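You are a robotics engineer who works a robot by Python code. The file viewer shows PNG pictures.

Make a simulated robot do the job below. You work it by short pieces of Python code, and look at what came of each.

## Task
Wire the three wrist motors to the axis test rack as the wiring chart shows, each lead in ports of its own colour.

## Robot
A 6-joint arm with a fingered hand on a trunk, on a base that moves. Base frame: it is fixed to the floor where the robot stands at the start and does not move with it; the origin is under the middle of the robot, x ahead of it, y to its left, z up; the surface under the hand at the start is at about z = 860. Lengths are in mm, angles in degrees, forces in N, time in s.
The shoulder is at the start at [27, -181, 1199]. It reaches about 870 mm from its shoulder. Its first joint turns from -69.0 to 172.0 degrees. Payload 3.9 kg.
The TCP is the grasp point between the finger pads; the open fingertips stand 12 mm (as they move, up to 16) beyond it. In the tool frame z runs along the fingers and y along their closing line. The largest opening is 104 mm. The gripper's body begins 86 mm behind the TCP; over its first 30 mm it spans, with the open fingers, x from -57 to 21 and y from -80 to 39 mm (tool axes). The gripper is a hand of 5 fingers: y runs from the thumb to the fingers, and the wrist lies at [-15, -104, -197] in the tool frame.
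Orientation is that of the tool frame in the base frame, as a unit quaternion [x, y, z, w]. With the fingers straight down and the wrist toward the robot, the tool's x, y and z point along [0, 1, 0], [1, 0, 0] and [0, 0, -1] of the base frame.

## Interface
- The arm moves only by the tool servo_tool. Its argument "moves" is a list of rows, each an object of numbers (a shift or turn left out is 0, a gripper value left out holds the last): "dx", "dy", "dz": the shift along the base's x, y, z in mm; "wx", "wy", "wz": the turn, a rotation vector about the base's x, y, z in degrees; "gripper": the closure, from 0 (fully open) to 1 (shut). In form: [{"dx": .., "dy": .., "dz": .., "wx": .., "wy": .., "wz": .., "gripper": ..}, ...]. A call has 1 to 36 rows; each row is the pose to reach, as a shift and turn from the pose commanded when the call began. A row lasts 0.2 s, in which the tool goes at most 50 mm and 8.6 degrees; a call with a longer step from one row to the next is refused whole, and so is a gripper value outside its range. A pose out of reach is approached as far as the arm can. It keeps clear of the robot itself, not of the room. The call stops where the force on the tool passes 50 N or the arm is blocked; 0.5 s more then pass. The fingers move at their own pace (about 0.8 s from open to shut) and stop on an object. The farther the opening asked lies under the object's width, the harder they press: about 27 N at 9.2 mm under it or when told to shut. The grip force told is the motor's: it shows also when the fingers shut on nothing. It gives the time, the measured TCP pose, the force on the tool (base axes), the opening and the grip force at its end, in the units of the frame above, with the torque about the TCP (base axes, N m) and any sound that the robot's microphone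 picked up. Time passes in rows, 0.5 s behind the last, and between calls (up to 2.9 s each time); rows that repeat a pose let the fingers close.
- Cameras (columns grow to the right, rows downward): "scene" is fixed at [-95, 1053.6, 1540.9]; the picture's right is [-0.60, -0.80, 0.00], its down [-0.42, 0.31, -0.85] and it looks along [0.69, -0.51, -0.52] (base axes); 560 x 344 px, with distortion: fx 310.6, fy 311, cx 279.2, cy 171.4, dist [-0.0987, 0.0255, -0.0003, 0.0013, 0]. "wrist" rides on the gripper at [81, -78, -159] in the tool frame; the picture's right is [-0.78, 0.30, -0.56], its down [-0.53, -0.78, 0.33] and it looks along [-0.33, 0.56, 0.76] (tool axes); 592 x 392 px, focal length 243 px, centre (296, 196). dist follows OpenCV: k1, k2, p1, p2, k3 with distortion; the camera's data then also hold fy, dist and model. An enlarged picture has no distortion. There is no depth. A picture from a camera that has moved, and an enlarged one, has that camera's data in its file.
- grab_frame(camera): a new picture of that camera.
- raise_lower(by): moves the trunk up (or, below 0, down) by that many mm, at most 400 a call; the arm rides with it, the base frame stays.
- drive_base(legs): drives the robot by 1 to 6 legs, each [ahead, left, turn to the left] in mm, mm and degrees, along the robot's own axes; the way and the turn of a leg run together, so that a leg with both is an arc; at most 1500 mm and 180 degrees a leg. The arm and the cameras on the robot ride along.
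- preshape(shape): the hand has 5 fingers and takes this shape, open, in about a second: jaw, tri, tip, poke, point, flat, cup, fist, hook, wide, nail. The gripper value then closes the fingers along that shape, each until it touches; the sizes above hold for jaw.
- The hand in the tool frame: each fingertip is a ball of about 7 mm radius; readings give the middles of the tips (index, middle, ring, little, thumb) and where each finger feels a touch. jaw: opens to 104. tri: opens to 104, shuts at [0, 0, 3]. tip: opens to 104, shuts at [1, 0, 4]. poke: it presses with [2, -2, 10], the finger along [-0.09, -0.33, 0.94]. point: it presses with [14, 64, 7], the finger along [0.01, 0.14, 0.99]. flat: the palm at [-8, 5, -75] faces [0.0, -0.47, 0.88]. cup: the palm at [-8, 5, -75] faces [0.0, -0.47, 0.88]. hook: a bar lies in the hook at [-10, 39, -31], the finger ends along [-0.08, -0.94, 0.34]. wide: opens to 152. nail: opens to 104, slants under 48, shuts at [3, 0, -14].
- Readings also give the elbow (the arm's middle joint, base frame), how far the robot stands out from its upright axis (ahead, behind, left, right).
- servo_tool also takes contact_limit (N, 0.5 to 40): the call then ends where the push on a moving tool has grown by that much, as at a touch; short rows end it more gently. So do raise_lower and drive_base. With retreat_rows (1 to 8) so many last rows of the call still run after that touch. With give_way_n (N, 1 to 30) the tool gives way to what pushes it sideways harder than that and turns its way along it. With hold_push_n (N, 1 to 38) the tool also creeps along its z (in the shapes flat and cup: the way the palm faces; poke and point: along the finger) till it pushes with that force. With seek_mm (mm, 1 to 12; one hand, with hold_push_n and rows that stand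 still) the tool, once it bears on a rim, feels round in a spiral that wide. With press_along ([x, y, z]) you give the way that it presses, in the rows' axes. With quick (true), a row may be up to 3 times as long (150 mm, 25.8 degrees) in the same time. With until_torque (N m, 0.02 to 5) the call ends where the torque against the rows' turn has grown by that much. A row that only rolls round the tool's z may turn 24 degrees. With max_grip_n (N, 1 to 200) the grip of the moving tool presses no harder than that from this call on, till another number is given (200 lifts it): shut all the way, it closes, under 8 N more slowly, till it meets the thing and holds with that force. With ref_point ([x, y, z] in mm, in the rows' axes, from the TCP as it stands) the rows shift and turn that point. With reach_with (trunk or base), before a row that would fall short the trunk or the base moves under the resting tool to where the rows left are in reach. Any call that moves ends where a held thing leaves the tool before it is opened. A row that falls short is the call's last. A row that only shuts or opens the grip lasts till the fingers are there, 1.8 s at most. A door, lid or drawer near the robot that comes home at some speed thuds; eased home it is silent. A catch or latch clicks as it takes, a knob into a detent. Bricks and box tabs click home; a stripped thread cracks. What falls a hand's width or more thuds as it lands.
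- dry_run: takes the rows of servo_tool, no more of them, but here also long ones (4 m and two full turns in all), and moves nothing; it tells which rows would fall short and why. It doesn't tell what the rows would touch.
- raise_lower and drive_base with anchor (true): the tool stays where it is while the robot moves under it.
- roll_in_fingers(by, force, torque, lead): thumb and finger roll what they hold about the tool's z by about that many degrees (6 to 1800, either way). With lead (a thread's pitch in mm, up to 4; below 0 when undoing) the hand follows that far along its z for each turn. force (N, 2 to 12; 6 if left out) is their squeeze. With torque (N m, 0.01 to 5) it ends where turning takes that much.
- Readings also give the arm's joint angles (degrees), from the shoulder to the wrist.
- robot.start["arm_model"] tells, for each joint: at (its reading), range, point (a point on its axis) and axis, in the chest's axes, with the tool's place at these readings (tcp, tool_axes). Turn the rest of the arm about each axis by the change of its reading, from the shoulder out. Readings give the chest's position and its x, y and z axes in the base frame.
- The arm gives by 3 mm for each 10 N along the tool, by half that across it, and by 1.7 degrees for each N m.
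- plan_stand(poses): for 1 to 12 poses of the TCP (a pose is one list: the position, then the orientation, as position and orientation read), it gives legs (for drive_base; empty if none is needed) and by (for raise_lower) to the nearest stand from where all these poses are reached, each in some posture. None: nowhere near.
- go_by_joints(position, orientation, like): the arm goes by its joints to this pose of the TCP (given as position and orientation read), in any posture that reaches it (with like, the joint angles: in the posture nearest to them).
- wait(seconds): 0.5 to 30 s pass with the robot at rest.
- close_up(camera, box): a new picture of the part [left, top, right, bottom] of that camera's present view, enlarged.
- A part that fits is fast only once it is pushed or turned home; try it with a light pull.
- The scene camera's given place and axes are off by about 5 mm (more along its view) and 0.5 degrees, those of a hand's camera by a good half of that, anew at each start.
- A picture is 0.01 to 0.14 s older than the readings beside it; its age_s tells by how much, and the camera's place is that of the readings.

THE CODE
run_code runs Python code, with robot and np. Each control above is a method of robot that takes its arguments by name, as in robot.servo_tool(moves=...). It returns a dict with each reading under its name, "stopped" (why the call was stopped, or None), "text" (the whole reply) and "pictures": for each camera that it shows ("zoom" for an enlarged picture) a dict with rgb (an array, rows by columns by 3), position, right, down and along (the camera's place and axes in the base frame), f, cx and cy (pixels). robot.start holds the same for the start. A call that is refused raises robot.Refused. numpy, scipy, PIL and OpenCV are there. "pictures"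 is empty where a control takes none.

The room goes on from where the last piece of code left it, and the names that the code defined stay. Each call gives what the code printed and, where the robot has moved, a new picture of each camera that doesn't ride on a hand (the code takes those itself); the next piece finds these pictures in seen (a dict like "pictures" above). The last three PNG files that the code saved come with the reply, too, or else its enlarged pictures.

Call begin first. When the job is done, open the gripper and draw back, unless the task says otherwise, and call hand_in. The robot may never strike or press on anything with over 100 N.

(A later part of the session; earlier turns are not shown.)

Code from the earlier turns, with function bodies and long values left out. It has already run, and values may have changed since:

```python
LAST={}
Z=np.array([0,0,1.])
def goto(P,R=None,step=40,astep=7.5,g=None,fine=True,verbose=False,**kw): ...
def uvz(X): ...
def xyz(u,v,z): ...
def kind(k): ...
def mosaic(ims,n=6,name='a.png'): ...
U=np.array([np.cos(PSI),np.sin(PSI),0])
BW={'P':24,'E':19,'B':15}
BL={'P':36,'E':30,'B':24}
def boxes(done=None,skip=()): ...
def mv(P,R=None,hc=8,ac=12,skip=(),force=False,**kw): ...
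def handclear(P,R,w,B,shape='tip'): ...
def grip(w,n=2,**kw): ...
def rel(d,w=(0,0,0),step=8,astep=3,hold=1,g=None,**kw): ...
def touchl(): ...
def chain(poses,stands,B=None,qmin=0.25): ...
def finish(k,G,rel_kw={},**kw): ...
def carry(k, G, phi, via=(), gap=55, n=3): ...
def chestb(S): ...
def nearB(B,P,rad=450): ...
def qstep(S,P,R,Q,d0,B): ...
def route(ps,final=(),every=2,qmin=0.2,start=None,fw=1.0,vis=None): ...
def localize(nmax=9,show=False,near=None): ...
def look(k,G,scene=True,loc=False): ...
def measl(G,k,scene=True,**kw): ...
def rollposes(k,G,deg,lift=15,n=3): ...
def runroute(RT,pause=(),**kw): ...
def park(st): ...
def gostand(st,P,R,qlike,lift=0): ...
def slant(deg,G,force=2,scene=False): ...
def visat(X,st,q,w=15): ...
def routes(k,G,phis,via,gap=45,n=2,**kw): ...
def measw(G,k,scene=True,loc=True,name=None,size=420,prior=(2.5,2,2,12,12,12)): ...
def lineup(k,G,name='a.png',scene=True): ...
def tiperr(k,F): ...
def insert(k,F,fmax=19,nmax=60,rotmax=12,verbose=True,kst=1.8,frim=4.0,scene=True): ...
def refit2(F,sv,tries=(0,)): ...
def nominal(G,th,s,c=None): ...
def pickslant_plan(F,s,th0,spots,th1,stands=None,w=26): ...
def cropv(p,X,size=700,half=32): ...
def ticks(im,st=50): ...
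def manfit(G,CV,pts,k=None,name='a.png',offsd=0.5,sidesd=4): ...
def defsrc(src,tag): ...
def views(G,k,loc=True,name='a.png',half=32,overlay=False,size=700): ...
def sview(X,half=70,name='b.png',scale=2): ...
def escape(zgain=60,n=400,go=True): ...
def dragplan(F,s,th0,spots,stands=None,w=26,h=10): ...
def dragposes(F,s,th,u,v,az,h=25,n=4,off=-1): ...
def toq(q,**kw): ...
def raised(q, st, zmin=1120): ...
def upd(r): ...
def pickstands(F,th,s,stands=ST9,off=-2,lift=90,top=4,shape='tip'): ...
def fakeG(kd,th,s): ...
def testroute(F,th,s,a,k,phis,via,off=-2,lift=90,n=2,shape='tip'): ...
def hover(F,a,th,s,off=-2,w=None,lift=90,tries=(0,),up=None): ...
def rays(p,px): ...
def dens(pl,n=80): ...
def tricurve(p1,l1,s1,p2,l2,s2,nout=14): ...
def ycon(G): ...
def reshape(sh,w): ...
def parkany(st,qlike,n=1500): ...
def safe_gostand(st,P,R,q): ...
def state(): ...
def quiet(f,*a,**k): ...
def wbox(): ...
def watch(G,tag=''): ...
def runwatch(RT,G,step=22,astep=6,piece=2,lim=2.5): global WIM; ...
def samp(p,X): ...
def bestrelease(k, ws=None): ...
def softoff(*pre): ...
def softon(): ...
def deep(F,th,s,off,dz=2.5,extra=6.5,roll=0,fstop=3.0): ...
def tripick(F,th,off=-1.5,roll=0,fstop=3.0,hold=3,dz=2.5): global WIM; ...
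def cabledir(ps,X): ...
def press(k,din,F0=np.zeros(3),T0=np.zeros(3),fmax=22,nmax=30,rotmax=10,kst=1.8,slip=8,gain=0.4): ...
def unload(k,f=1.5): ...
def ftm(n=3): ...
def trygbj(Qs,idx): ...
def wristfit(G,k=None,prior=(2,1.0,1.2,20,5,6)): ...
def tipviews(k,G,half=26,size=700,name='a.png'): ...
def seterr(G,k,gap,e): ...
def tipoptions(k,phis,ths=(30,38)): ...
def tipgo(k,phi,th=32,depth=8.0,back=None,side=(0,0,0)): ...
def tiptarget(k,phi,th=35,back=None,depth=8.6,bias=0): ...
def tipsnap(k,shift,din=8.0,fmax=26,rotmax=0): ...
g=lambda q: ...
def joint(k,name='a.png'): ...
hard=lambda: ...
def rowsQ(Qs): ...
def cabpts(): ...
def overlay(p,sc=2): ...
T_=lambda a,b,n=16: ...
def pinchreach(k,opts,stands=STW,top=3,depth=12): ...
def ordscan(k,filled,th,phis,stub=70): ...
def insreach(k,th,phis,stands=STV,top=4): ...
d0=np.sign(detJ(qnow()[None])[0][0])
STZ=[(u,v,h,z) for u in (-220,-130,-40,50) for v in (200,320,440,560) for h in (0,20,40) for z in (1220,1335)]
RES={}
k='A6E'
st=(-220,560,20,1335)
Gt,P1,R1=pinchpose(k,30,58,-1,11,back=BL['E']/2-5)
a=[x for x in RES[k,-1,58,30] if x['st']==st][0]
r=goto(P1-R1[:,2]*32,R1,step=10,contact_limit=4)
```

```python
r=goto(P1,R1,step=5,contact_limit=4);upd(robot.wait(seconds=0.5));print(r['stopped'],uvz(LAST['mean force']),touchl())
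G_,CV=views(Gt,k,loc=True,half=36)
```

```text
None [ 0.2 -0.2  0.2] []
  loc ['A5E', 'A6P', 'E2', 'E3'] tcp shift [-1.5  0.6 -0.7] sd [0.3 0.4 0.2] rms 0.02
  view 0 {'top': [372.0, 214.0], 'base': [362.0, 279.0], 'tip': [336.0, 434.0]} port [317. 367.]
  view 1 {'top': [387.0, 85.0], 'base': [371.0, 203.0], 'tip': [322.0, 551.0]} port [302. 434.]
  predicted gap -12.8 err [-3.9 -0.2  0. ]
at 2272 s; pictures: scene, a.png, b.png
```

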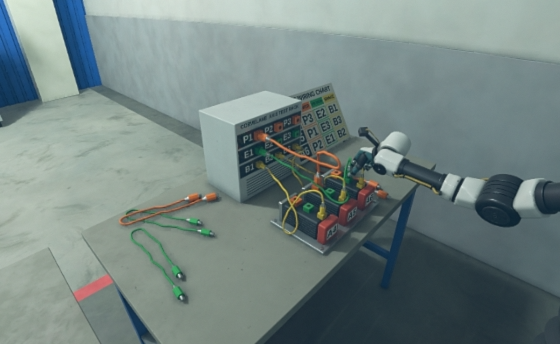

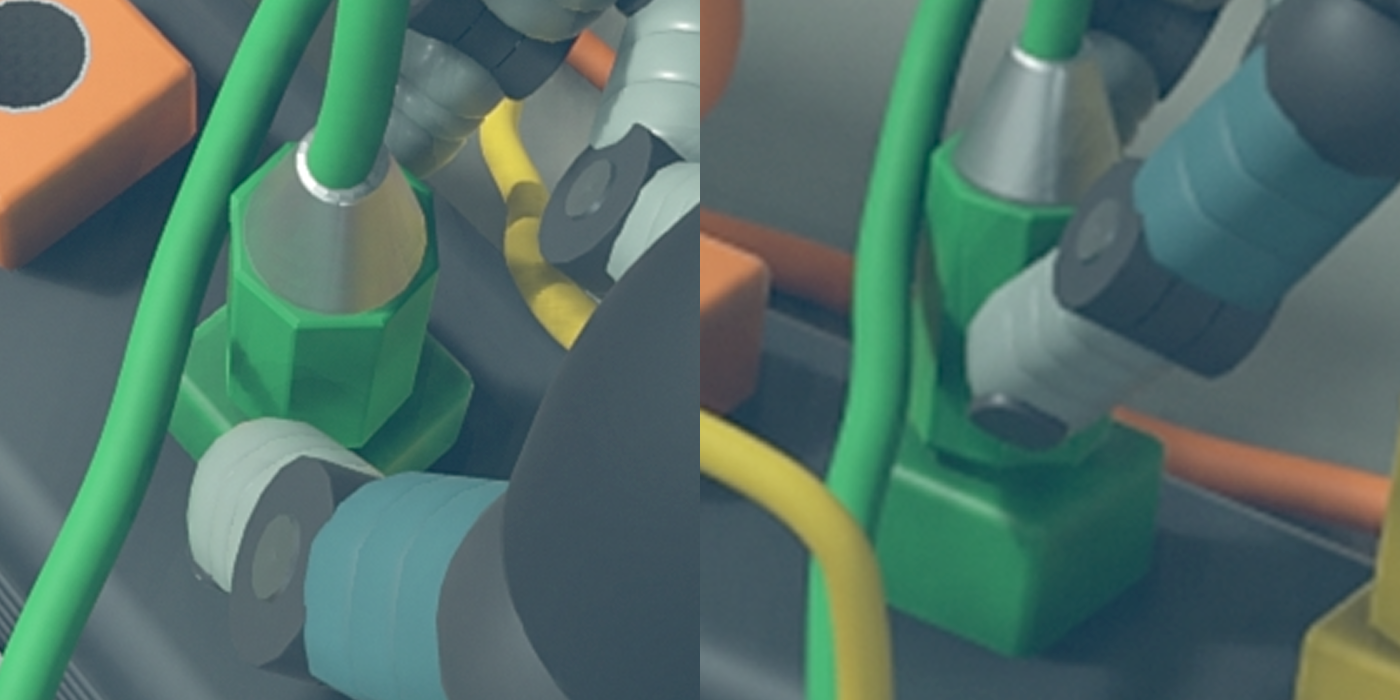

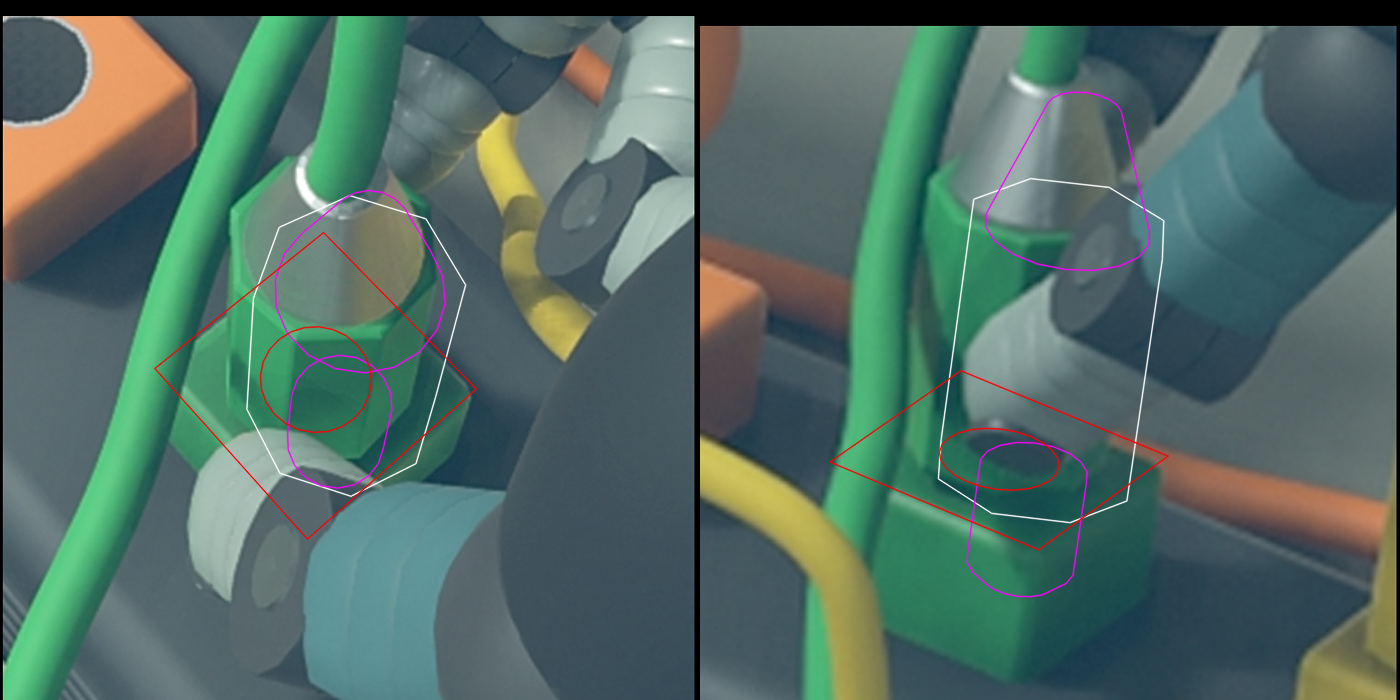

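```python
k='A6E';rel(xyz(4.2,0,1.2),hold=2);s0=sref(k);homepress(k,fmax=15);s1=sref(k);mosaic([s0,s1],name='a.png')
```

```text
gf 22.7 w 13.7 I [ 0.7 12.7  4.3] M [ -8.   -1.9 -58.6] T [  0.2 -15.8   2.5] [ 0.7  0.5 -0.4] ['touch: [[-0.3, 9.1, 3.4], -, -, -, [-1.0, -10.6, 0.7]]']
   1.0 ( 0.8) Fax  0.3 Fy  0.2 Fa  0.7 | Fe y -0.7 a  0.2 | y -0.2 gf 24 w 13.7 x [0.7 0.2] 
   2.0 ( 0.3) Fax  2.3 Fy  0.0 Fa  1.3 | Fe y -0.9 a -0.7 | y -0.4 gf 27 w 12.6 x [ 0.7 -0.3] 
   3.0 ( 0.4) Fax  3.7 Fy  0.2 Fa  0.9 | Fe y -0.4 a  0.2 | y -0.7 gf 27 w 12.6 x [ 0.7 -0.3] 
   4.0 ( 1.3) Fax  3.8 Fy  0.2 Fa  0.9 | Fe y -1.4 a -0.1 | y -0.7 gf 27 w 12.6 x [ 0.7 -0.3] 
   5.0 ( 1.3) Fax  5.1 Fy  1.1 Fa  0.9 | Fe y -0.9 a  0.4 | y -1.1 gf 27 w 12.6 x [ 0.7 -0.3] 
   6.0 ( 1.5) Fax  6.3 Fy  0.7 Fa  0.1 | Fe y -1.4 a -0.8 | y -1.4 gf 27 w 12.6 x [ 0.7 -0.3] 
   7.0 ( 2.6) Fax  6.2 Fy  2.4 Fa  1.3 | Fe y  0.4 a -0.0 | y -1.8 gf 28 w 12.6 x [ 0.7 -0.3] 
   8.0 ( 2.1) Fax  8.3 Fy  2.0 Fa  0.9 | Fe y -0.7 a  0.1 | y -1.6 gf 27 w 12.6 x [ 0.7 -0.3] 
   9.0 ( 3.0) Fax  8.4 Fy  1.7 Fa  1.2 | Fe y -0.2 a  0.5 | y -1.7 gf 27 w 12.6 x [ 0.7 -0.3] 
  10.0 ( 3.0) Fax  9.8 Fy  1.5 Fa  1.0 | Fe y -0.5 a -0.6 | y -1.7 gf 27 w 12.6 x [ 0.7 -0.3] 
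  11.0 ( 3.9) Fax  9.9 Fy  2.2 Fa  1.3 | Fe y  0.2 a  1.3 | y -1.7 gf 26 w 12.6 x [ 0.7 -0.3] 
  12.0 ( 4.4) Fax 10.7 Fy  1.6 Fa  1.8 | Fe y -0.6 a  0.7 | y -1.6 gf 27 w 12.6 x [0.7 0.3] 
  13.0 ( 4.1) Fax 12.5 Fy  1.4 Fa  1.8 | Fe y -0.9 a  0.5 | y -1.6 gf 27 w 12.6 x [0.7 0.3] 
  14.0 ( 4.8) Fax 12.9 Fy  1.0 Fa  2.0 | Fe y -1.3 a  1.8 | y -1.8 gf 27 w 12.6 x [0.4 0.3] 
  unloaded [2.  0.5 0.2] gf 26.8 w 12.2 I [ 0.4 11.6  4.3] M [ -8.   -1.9 -58.6] T [ -0.3 -13.4   2.7]
  open [-0.4  0.1  0.1] []
at 2309 s; pictures: scene, a.png
```

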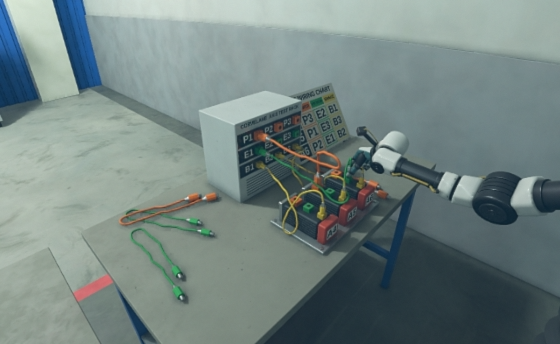

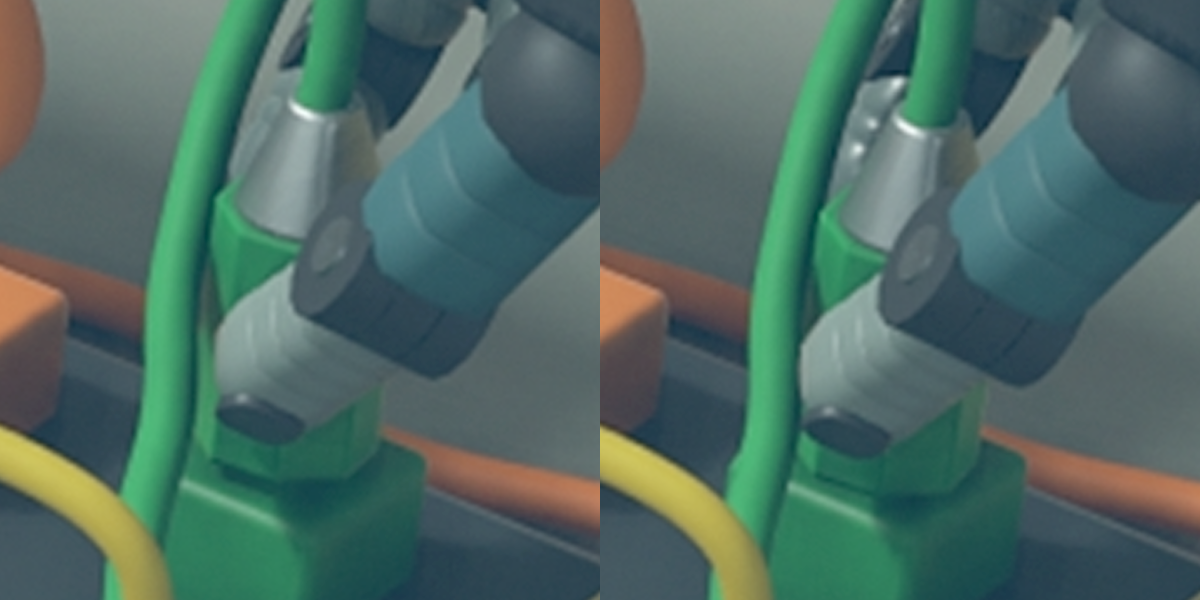

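```python
r=rel(-R1[:,2]*30,step=6,contact_limit=4);print(r['stopped']);r=rel(-R1[:,2]*70,step=15);print(r['stopped'],uvz(r['force']))
k='A5B';Gt,P1,R1=pinchpose(k,45,55,-1,11.5,back=BL['B']/2-5);grip(BW['B']+8,2)
mv(P1-R1[:,2]*100+Z*15,R1,hc=10);goto(P1-R1[:,2]*25,R1,step=12)
upd(robot.wait(seconds=0.5));G_,CV=views(Gt,k,loc=True,half=45)
e=(P1-R1[:,2]*25)-G_['Pc'];print(uvz(e))
```

```text
None
None [-0.  -0.1 -0.5]
  loc ['A4E', 'A6P', 'E2', 'E3'] tcp shift [-0.4  1.  -1.5] sd [0.6 0.4 0.3] rms 0.06
  view 0 {'top': [354.0, 246.0], 'base': [352.0, 299.0], 'tip': [347.0, 414.0]} port [246. 388.]
  view 1 {'top': [377.0, 160.0], 'base': [364.0, 252.0], 'tip': [330.0, 490.0]} port [203. 522.]
  predicted gap 5.6 err [-12.2 -10.2   0. ]
[2.  0.1 3.4]
at 2318 s; pictures: scene, a.png, b.png
```

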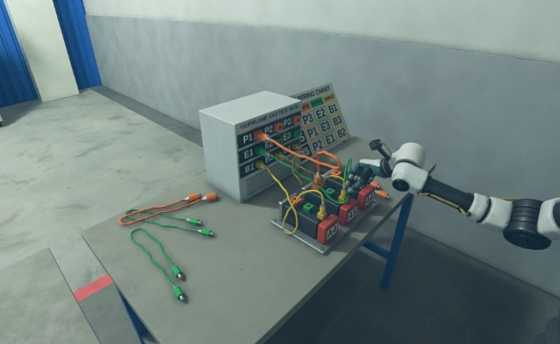

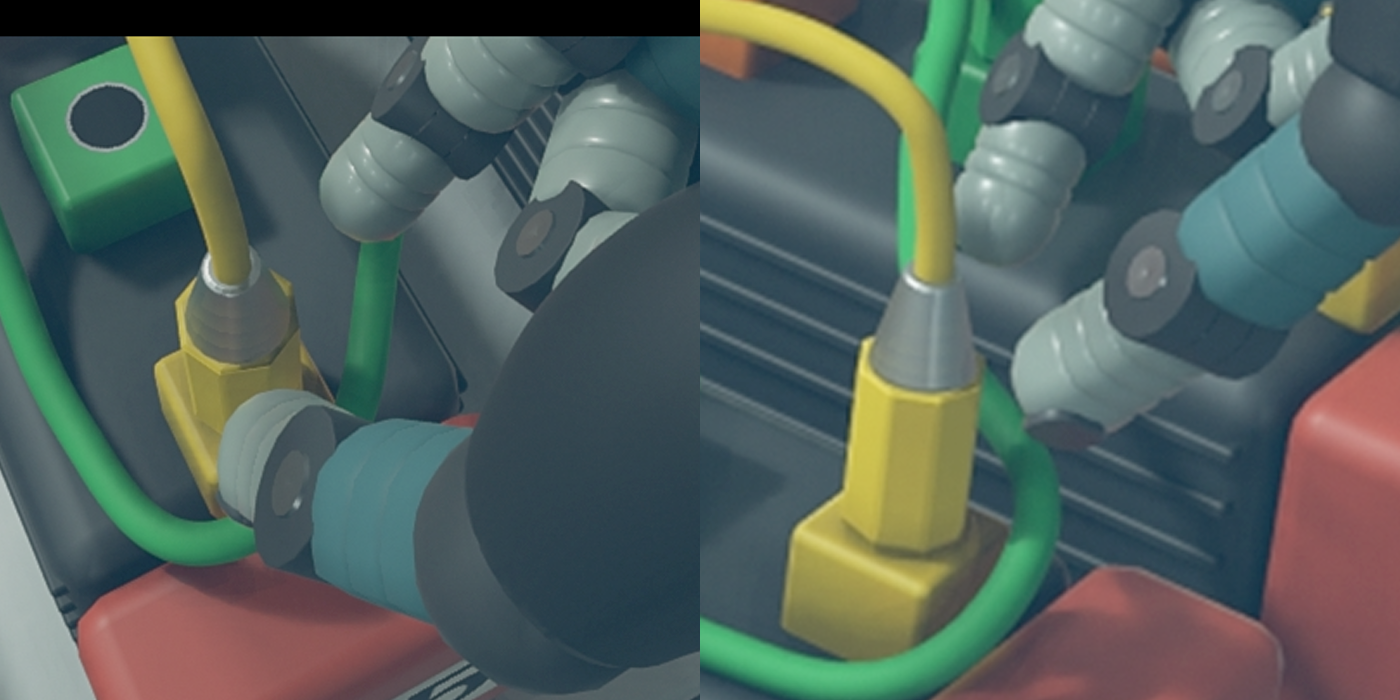

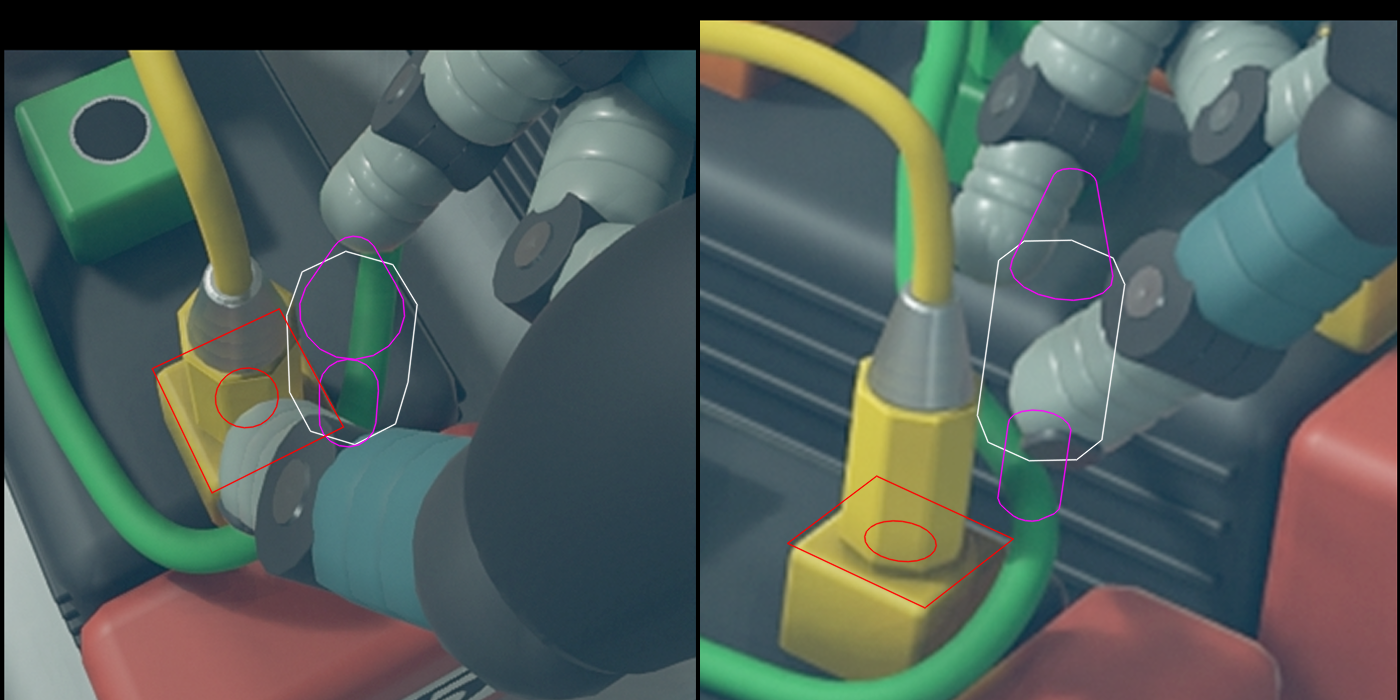

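```python
defsrc('''
def pinchin(k,Gt,depth,n=2,loc=True):
    for i in range(n):
        vs,Pc,Rc=look(k,Gt,False,loc);F=dict(Gt,c=Pc+Rc@Gt['ct'],R=Rc@Gt['Rt']);gap,e=tiperr(k,F);mvv=-e+pdir(k)*(gap+depth);print('  move',uvz(mvv))
        if np.linalg.norm(mvv)<0.8: break
        r=rel(mvv,step=5,contact_limit=4);upd(robot.wait(seconds=0.5))
        if r['stopped']: print(r['stopped'],uvz(LAST['mean force']),touchl());return False
    return True
''','pi')
k='A5B'
if pinchin(k,Gt,11.5):
    G_,CV=views(Gt,k,loc=True,half=36);s0=sref(k);homepress(k,fmax=13);s1=sref(k);mosaic([s0,s1],name='a.png')
```

```text
loc ['A4E', 'A4P', 'A6P', 'E2', 'E3'] tcp shift [-0.4  0.9 -1.4] sd [0.6 0.4 0.3] rms 0.06
  move [ 12.2  10.2 -17.1]
  loc ['A5E', 'A4E', 'A4P', 'A6P', 'E2'] tcp shift [-0.4  0.4 -1.6] sd [0.4 0.3 0.2] rms 0.07
  move [ 0.5  1.5 -0.4]
  loc ['A5E', 'A4E', 'A4P', 'A6P', 'E2'] tcp shift [-1.4 -0.3 -0.3] sd [0.4 0.3 0.2] rms 0.03
  view 0 {'top': [355.0, 220.0], 'base': [353.0, 287.0], 'tip': [347.0, 430.0]} port [357. 388.]
  view 1 {'top': [381.0, 114.0], 'base': [366.0, 229.0], 'tip': [327.0, 524.0]} port [345. 431.]
  predicted gap -11.5 err [0.2 0.9 0. ]
gf 27.4 w 7.6 I [ 0.5 10.7  3.7] M [ -8.1  -1.8 -57.4] T [ -0.2 -11.    1. ] [ 0.9  1.5 -0.1] ['touch: [[-1.3, 8.2, 3.3], -, -, -, [-1.3, -7.2, 2.2]]']
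   1.0 ( 0.7) Fax  0.4 Fy -0.6 Fa  2.8 | Fe y -1.0 a  2.5 | y  0.0 gf 27 w 7.6 x [ 0.5 -0.2] 
   2.0 ( 0.6) Fax  2.0 Fy  1.1 Fa  2.2 | Fe y -0.1 a  1.0 | y -0.3 gf 27 w 7.6 x [ 0.5 -0.2] 
   3.0 ( 0.2) Fax  3.9 Fy  1.6 Fa  2.1 | Fe y  0.3 a  0.9 | y -0.3 gf 27 w 7.6 x [ 0.5 -0.2] 
   4.0 ( 0.1) Fax  5.4 Fy  0.6 Fa  2.4 | Fe y -0.2 a  0.3 | y -0.2 gf 27 w 7.5 x [0.5 0.4] 
   5.0 ( 0.3) Fax  6.6 Fy  1.1 Fa  2.3 | Fe y -0.8 a  1.3 | y -0.2 gf 27 w 7.5 x [0.5 0.4] 
   6.0 ( 1.3) Fax  6.6 Fy  1.0 Fa  1.6 | Fe y  0.2 a  1.6 | y -0.4 gf 27 w 7.4 x [2.3 0.4] 
   7.0 ( 1.1) Fax  8.3 Fy  0.7 Fa  2.0 | Fe y -1.4 a  1.3 | y -0.4 gf 27 w 7.4 x [1.5 0.4] 
   8.0 ( 1.2) Fax  9.6 Fy  0.9 Fa  2.1 | Fe y -0.7 a  0.9 | y -0.8 gf 27 w 7.4 x [1.5 0.4] 
   9.0 ( 2.1) Fax  9.7 Fy  1.0 Fa  2.1 | Fe y -0.7 a  1.9 | y -1.0 gf 26 w 7.4 x [1.5 0.4] 
  10.0 ( 2.8) Fax 10.0 Fy  1.0 Fa  1.7 | Fe y -0.0 a  0.5 | y -1.2 gf 28 w 7.4 x [2.1 0.4] 
  11.0 ( 3.3) Fax 10.7 Fy  1.0 Fa  2.4 | Fe y  0.3 a  1.7 | y -1.2 gf 27 w 7.4 x [2.1 0.4] 
  11.4 ( 3.0) Fax 11.8 Fy  1.0 Fa  2.5 | Fe y  0.2 a  1.3 | y -1.0 gf 27 w 7.4 x [2.1 0.4] 
  11.8 ( 3.6) Fax 11.4 Fy  0.9 Fa  2.2 | Fe y -0.8 a  2.0 | y -1.0 gf 27 w 7.4 x [2.1 0.4] 
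  unloaded [1.  2.  0.5] gf 27.6 w 7.2 I [ 2.1 10.6  4.4] M [ -8.1  -1.8 -57.4] T [  0.4 -11.5   3.4]
  open [-0.2  0.2 -0.4] []
at 2356 s; pictures: scene, b.png, a.png
```

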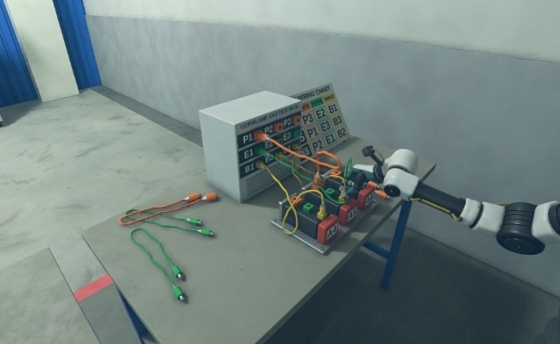

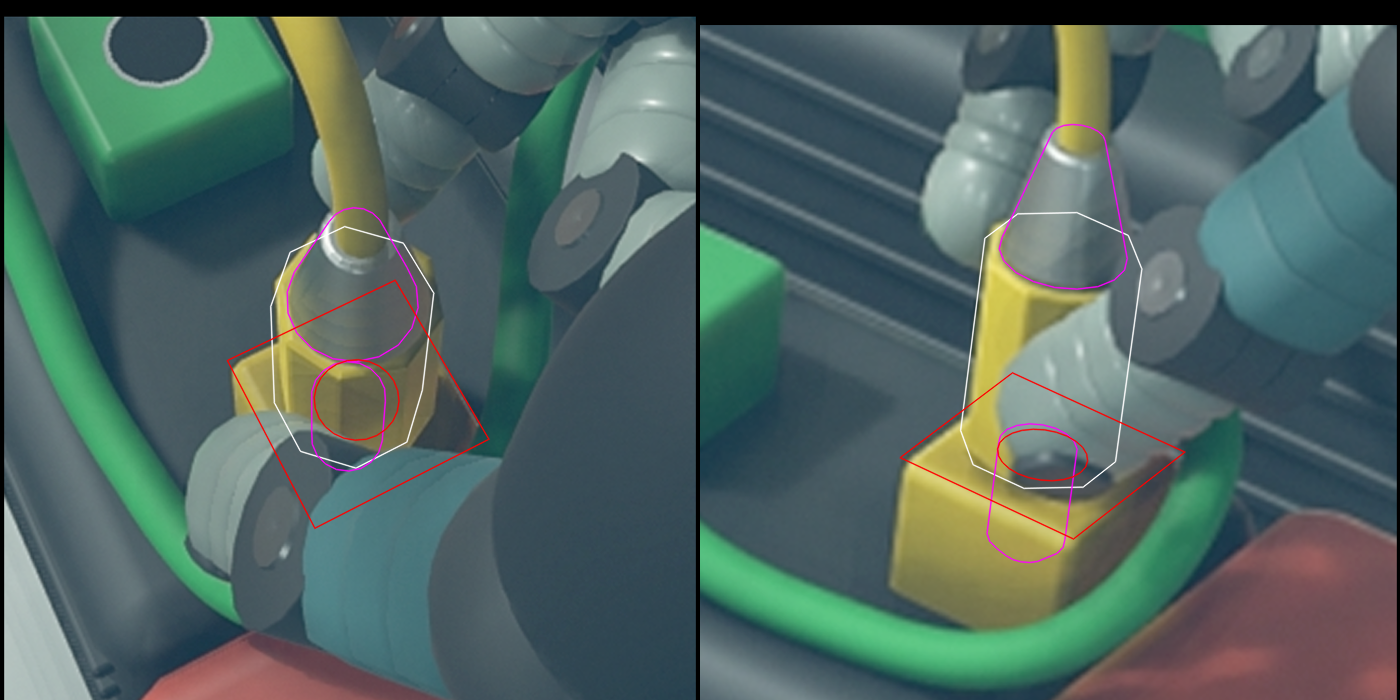

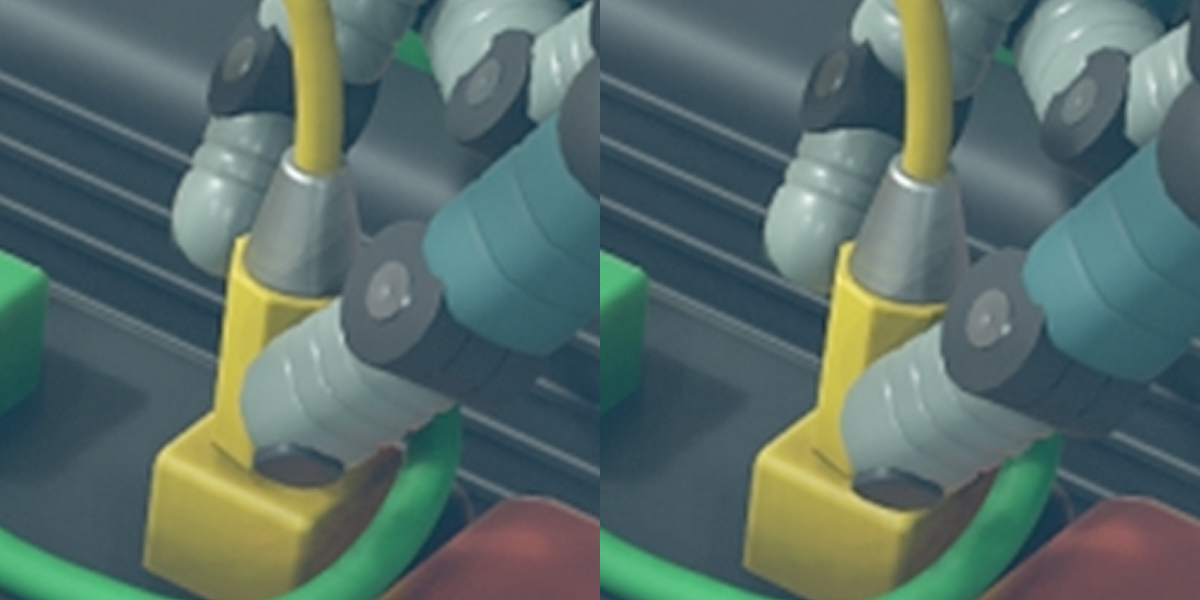

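```python
r=rel(-R1[:,2]*30,step=6,contact_limit=4);print(r['stopped']);r=rel(-R1[:,2]*70,step=15);print(r['stopped'],uvz(r['force']))
STL=[(u,v,h,z) for u in (0,60) for v in (740,800) for h in (30,42) for z in (1220,1280,1335)]
RES={}
for k,(s,th,phi) in (('E1',(-1,38,-92)),('B1',(-1,38,-95))):
    Gt,P1,R1=pinchpose(k,phi,th,s,11.5);A=chain([(P1-R1[:,2]*90,R1),(P1,R1),(P1+U*6,R1)],STL)
    print(k,[handclear(P1-R1[:,2]*t,R1,BW[kind(k)]+7,boxes(skip=ownskip(k)),'tip')[:2] for t in (0,20,45,80)])
    print('   ',[(a['st'],round(float(a['qual']),2),a['qs'][0].round().astype(int).tolist()) for a in A[:6]]);RES[k]=A
```

```text
None
None [0.5 0.4 0.4]
E1 [(2.5, 'CA4B_2'), (9.1, 'CA4B_3'), (18.3, 'CA4B_4'), (31.6, 'CA4B_4')]
    [((0, 800, 42, 1335), 1.21, [0, 53, 80, -2, -85, -89]), ((60, 800, 30, 1335), 1.12, [12, 34, 85, -20, -87, -104]), ((0, 740, 30, 1280), 1.11, [32, 25, 73, -30, -87, -112]), ((60, 800, 30, 1220), 1.04, [-35, 114, 110, 45, -78, -46]), ((0, 740, 42, 1220), 1.04, [-33, 118, 82, -117, 70, 114]), ((0, 740, 42, 1335), 1.04, [11, 42, 79, -13, -89, -95])]
B1 [(12.9, 'plugE1'), (13.2, 'CA4B_2'), (9.8, 'CA4B_2'), (23.7, 'CA4B_4')]
    [((60, 800, 30, 1280), 1.21, [13, 32, 82, -24, -85, -104]), ((0, 800, 42, 1280), 1.15, [3, 50, 77, -7, -83, -91]), ((60, 800, 30, 1335), 1.15, [13, 28, 73, -29, -77, -99]), ((0, 740, 30, 1220), 1.13, [33, 25, 72, -32, -86, -113]), ((0, 740, 42, 1280), 1.11, [12, 41, 75, -17, -87, -96]), ((0, 800, 30, 1220), 1.04, [28, 33, 74, -24, -84, -112])]
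at 2360 s; pictures: scene
```

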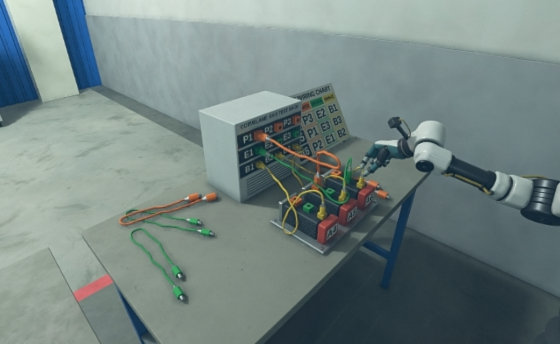

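```python
k='E1';st=(0,800,42,1280);Gt,P1,R1=pinchpose(k,-92,38,-1,11.5)
A=chain([(P1-R1[:,2]*90,R1),(P1,R1),(P1+U*6,R1)],[st]);a=[x for x in A if x['qs'][0][4]<0 and x['qs'][0][1]<80][0];print(a['qual'])
grip(BW['E']+7,2);travel(st,P1-R1[:,2]*90,R1,a['qs'][0])
r=goto(P1-R1[:,2]*28,R1,step=10,contact_limit=4);upd(robot.wait(seconds=0.5));print(r['stopped'],uvz(LAST['mean force']),touchl())
G_,CV=views(Gt,k,loc=True,half=50)
```

```text
0.8640211003878642
stand [  -3.6  803.3   42.2 1340.4]
path n 40 bad 0 hand 57 arm 88 self 184 sv 0.09 uvz [ 734.  451. 1222.] [ 767.  785. 1264.] q [  21.   62.   80.    4.  -96. -106.]
at [  -4.  803.   42. 1279.] [ -6.9  66.9  90.1  12.4 -89.8 -82. ]
None [0.3 0.3 0.5] []
  loc ['P2', 'E2', 'P3'] tcp shift [ 0.1  3.6 -2.6] sd [0.4 0.7 0.7] rms 0.02
  view 0 {'top': [287.0, 234.0], 'base': [317.0, 289.0], 'tip': [390.0, 424.0]} port [240. 439.]
  view 1 {'top': [505.0, 421.0], 'base': [436.0, 389.0], 'tip': [233.0, 296.0]} port [334. 189.]
  predicted gap 5.9 err [ 0.  26.2 -5.5]
at 2380 s; pictures: scene, a.png, b.png
```

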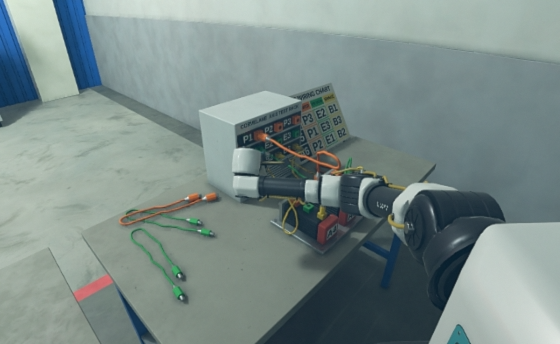

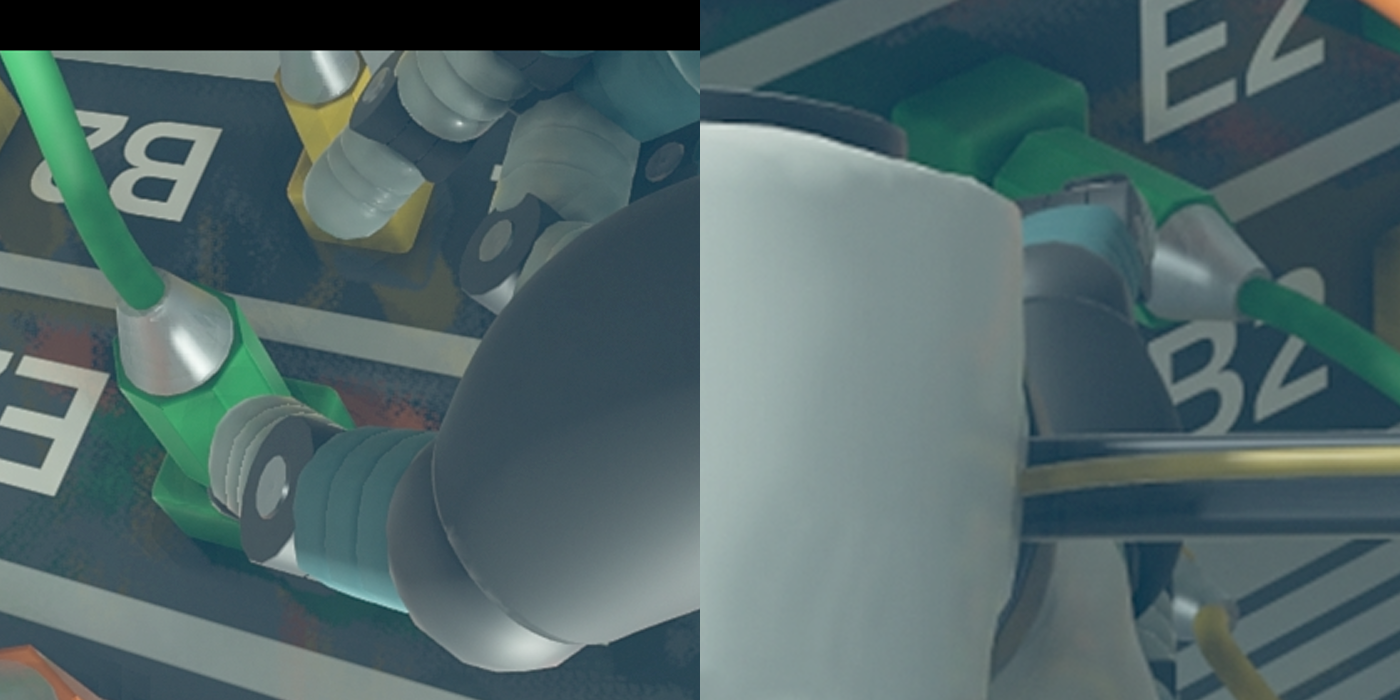

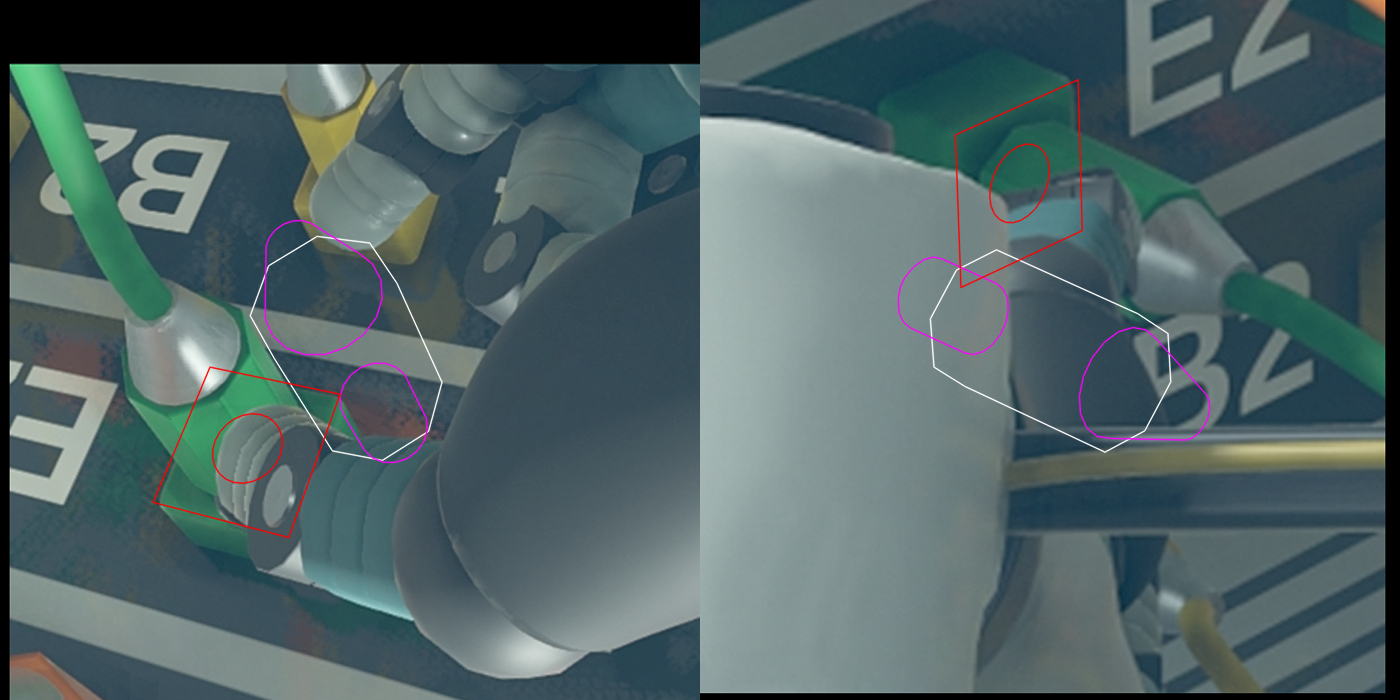

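```python
rel(xyz(0,-3,4.8),hold=2)
ok=pinchin(k,Gt,11.5,n=3);G_,CV=views(Gt,k,loc=True,half=36)
```

```text
loc ['P2', 'E2', 'P3'] tcp shift [ 1.4  2.4 -1. ] sd [0.5 0.6 0.7] rms 0.03
  move [ 15.9 -22.9   0.2]
  loc ['P2', 'P3', 'E3'] tcp shift [ 0.8  3.8 -2. ] sd [0.4 0.7 0.7] rms 0.02
  move [ 1.8 -0.5 -0.3]
  loc ['P2', 'P3', 'E3'] tcp shift [ 0.8  2.8 -0.9] sd [0.4 0.6 0.7] rms 0.02
  move [ 0.5 -0.2  0.1]
  loc ['P2', 'P3', 'E3'] tcp shift [ 0.8  2.8 -0.9] sd [0.4 0.6 0.7] rms 0.02
  view 0 {'top': [263.0, 188.0], 'base': [304.0, 265.0], 'tip': [405.0, 453.0]} port [379. 408.]
  view 1 {'top': [567.0, 446.0], 'base': [469.0, 403.0], 'tip': [187.0, 277.0]} port [262. 309.]
  predicted gap -11.0 err [-0.   0.2 -0.1]
at 2385 s; pictures: scene, a.png, b.png
```

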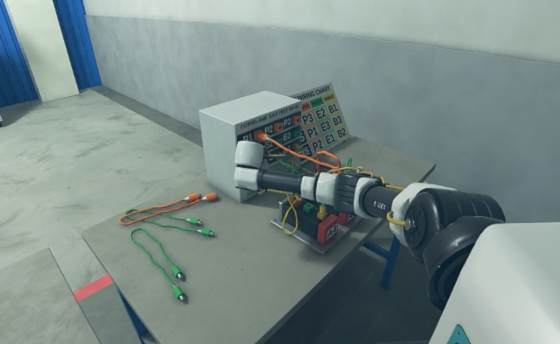

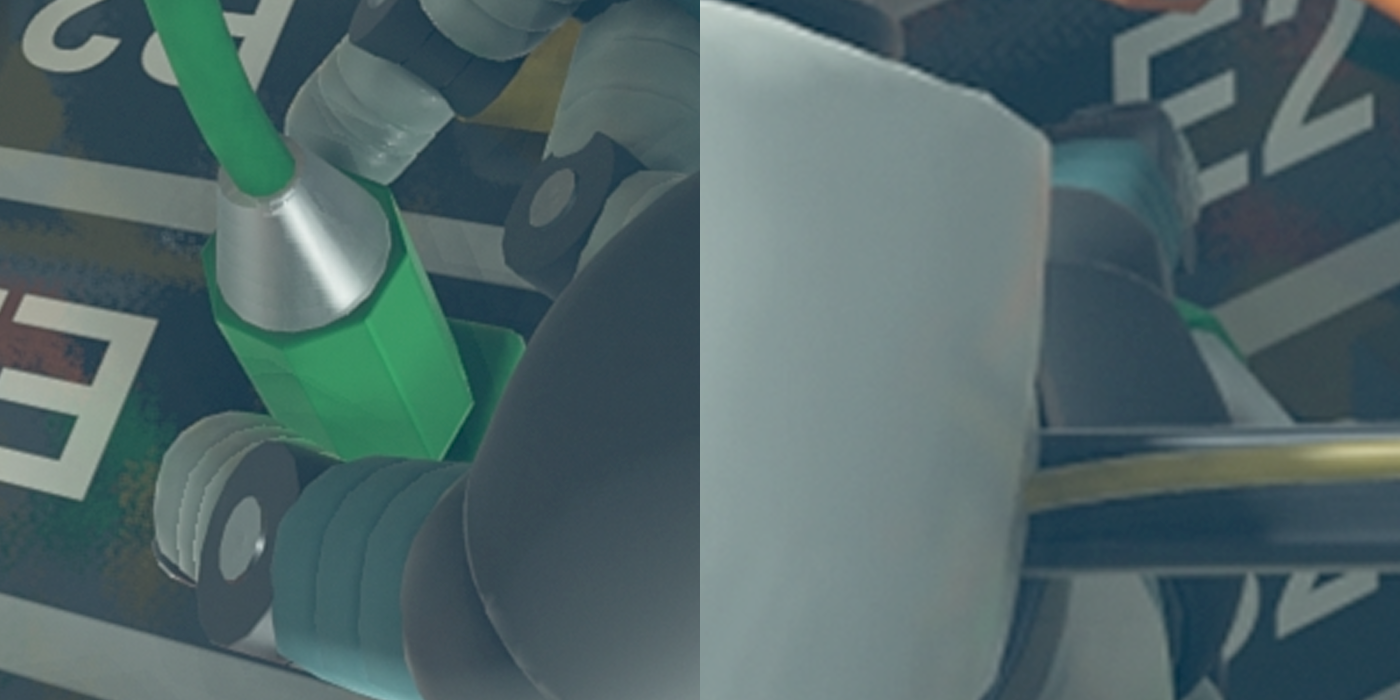

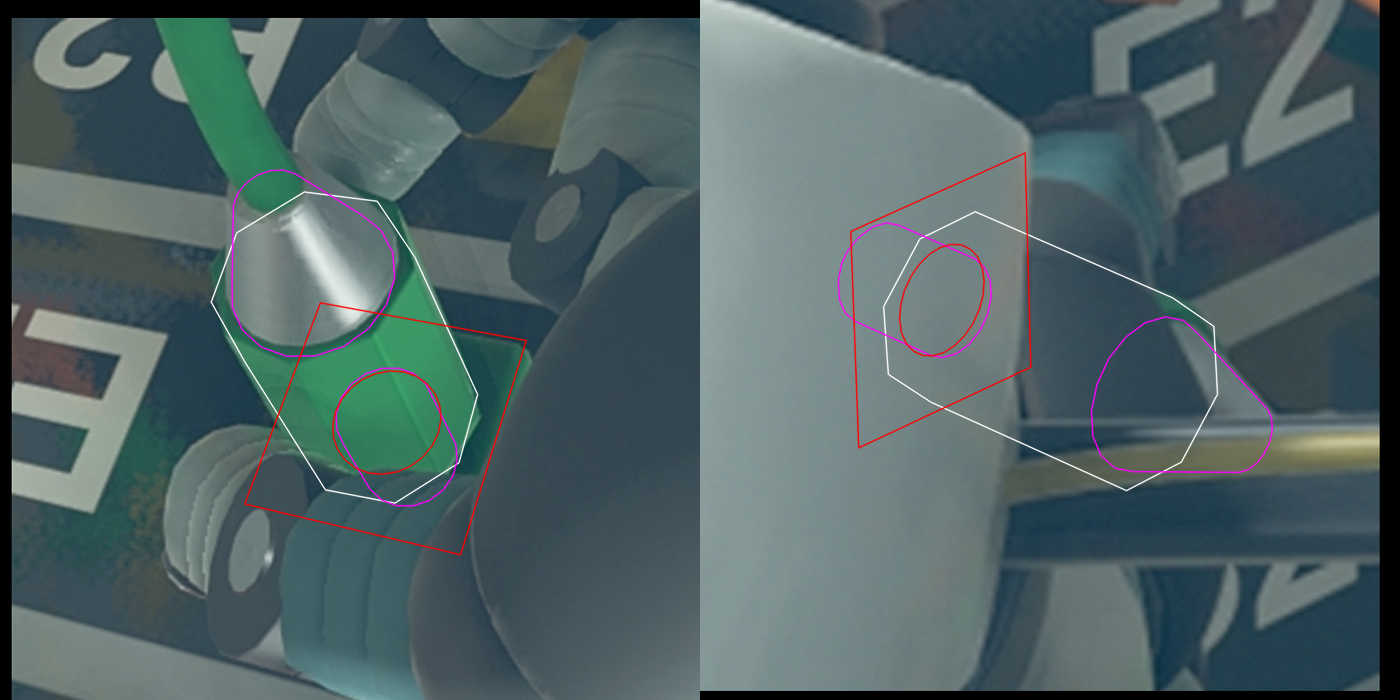

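```python
k='E1';homepress(k,fmax=13,w=27)
r=rel(-R1[:,2]*30,step=6,contact_limit=4);print(r['stopped']);r=rel(-R1[:,2]*55,step=15);print(r['stopped'],uvz(r['force']))
k='B1';Gt,P1,R1=pinchpose(k,-95,38,-1,11.5);grip(BW['B']+8,2)
mv(P1-R1[:,2]*85+Z*3,R1,hc=10);r=goto(P1-R1[:,2]*28+Z*3,R1,step=10,contact_limit=4);upd(robot.wait(seconds=0.5));print(r['stopped'],uvz(LAST['mean force']),touchl())
vs,Pc,Rc=look(k,Gt,False,True);e=P1-R1[:,2]*28-Pc;print(uvz(e));rel(e,hold=2)
ok=pinchin(k,Gt,11.5,n=3);G_,CV=views(Gt,k,loc=True,half=36)
```

```text
gf 27.0 w 11.6 I [ 1.1 13.3  3.8] M [ -9.   -2.7 -58.9] T [ -0.2 -13.2   1.9] [ 1.  -2.2  0.2] ['touch: [[-0.9, 9.9, 3.3], -, -, -, [-0.8, -8.6, 2.0]]']
   1.0 ( 0.9) Fax  0.2 Fy -0.5 Fa  2.2 | Fe y -0.2 a  1.2 | y  0.0 gf 28 w 11.6 x [ 1.1 -0.2] 
   2.0 (-0.2) Fax  3.1 Fy -0.1 Fa  2.0 | Fe y -0.0 a  1.0 | y  0.0 gf 27 w 11.7 x [0.7 0.6] 
   3.0 ( 0.2) Fax  3.9 Fy -0.4 Fa  1.8 | Fe y  0.3 a  1.0 | y  0.0 gf 27 w 11.7 x [1.5 0.6] 
   4.0 ( 0.3) Fax  5.2 Fy  0.1 Fa  1.2 | Fe y  0.3 a  0.2 | y  0.0 gf 27 w 11.9 x [1.5 0.6] 
   5.0 (-0.0) Fax  7.0 Fy -0.1 Fa  1.7 | Fe y -0.4 a  0.4 | y  0.0 gf 27 w 11.9 x [0.9 0.6] 
   6.0 ( 0.1) Fax  8.3 Fy  0.1 Fa  1.7 | Fe y -0.3 a  0.5 | y  0.0 gf 27 w 12.0 x [0.9 1.9] 
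   7.0 ( 0.4) Fax  9.2 Fy  0.2 Fa  2.1 | Fe y -1.1 a -0.7 | y  0.0 gf 28 w 11.9 x [0.9 1.9] 
   8.0 (-0.3) Fax 11.6 Fy  0.1 Fa  2.3 | Fe y -1.1 a  0.1 | y -0.3 gf 27 w 11.9 x [0.5 1.9] 
   8.4 ( 0.0) Fax 11.7 Fy -0.2 Fa  2.5 | Fe y -1.1 a -0.0 | y -0.7 gf 26 w 11.9 x [0.5 1.9] 
   8.8 (-0.2) Fax 12.6 Fy -0.0 Fa  2.4 | Fe y  0.3 a  0.6 | y -1.0 gf 26 w 12.6 x [2.  1.9] 
  unloaded [-0.9 -3.8 -0.6] gf 26.9 w 12.5 I [ 0.6 13.4  3.9] M [ -9.   -2.7 -58.9] T [  0.  -13.3   1.4]
  open [ 0.2  0.  -0.2] []
None
None [-0.  -0.2  0.3]
None [-0.3 -0.2  0.1] []
  loc ['E2', 'P2', 'E3', 'P3'] tcp shift [ 0.   2.5 -2.4] sd [0.4 0.6 0.6] rms 0.04
[-0.  -4.4 -0.1]
  loc ['E2', 'P2'] tcp shift [ 1.9  3.5 -1.9] sd [1.  0.7 0.7] rms 0.03
  move [ 17.9 -21.2   2.1]
  loc ['E2', 'P2', 'E3', 'P3'] tcp shift [ 0.9  3.2 -0.9] sd [0.3 0.5 0.5] rms 0.03
  move [ 0.9 -1.8 -0.6]
  loc ['E2', 'P2', 'E3'] tcp shift [ 2.6  2.5 -3.1] sd [0.8 0.6 0.6] rms 0.20
  move [-1.7  1.4 -0.1]
  loc ['E2', 'P2', 'E3', 'P3'] tcp shift [ 0.5  3.3 -1.4] sd [0.3 0.5 0.5] rms 0.03
  view 0 {'top': [269.0, 201.0], 'base': [311.0, 277.0], 'tip': [401.0, 444.0]} port [373. 402.]
  view 1 {'top': [551.0, 448.0], 'base': [453.0, 400.0], 'tip': [202.0, 278.0]} port [273. 308.]
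  predicted gap -10.0 err [-0.   0.6 -0.1]
at 2427 s; pictures: scene, a.png, b.png
```

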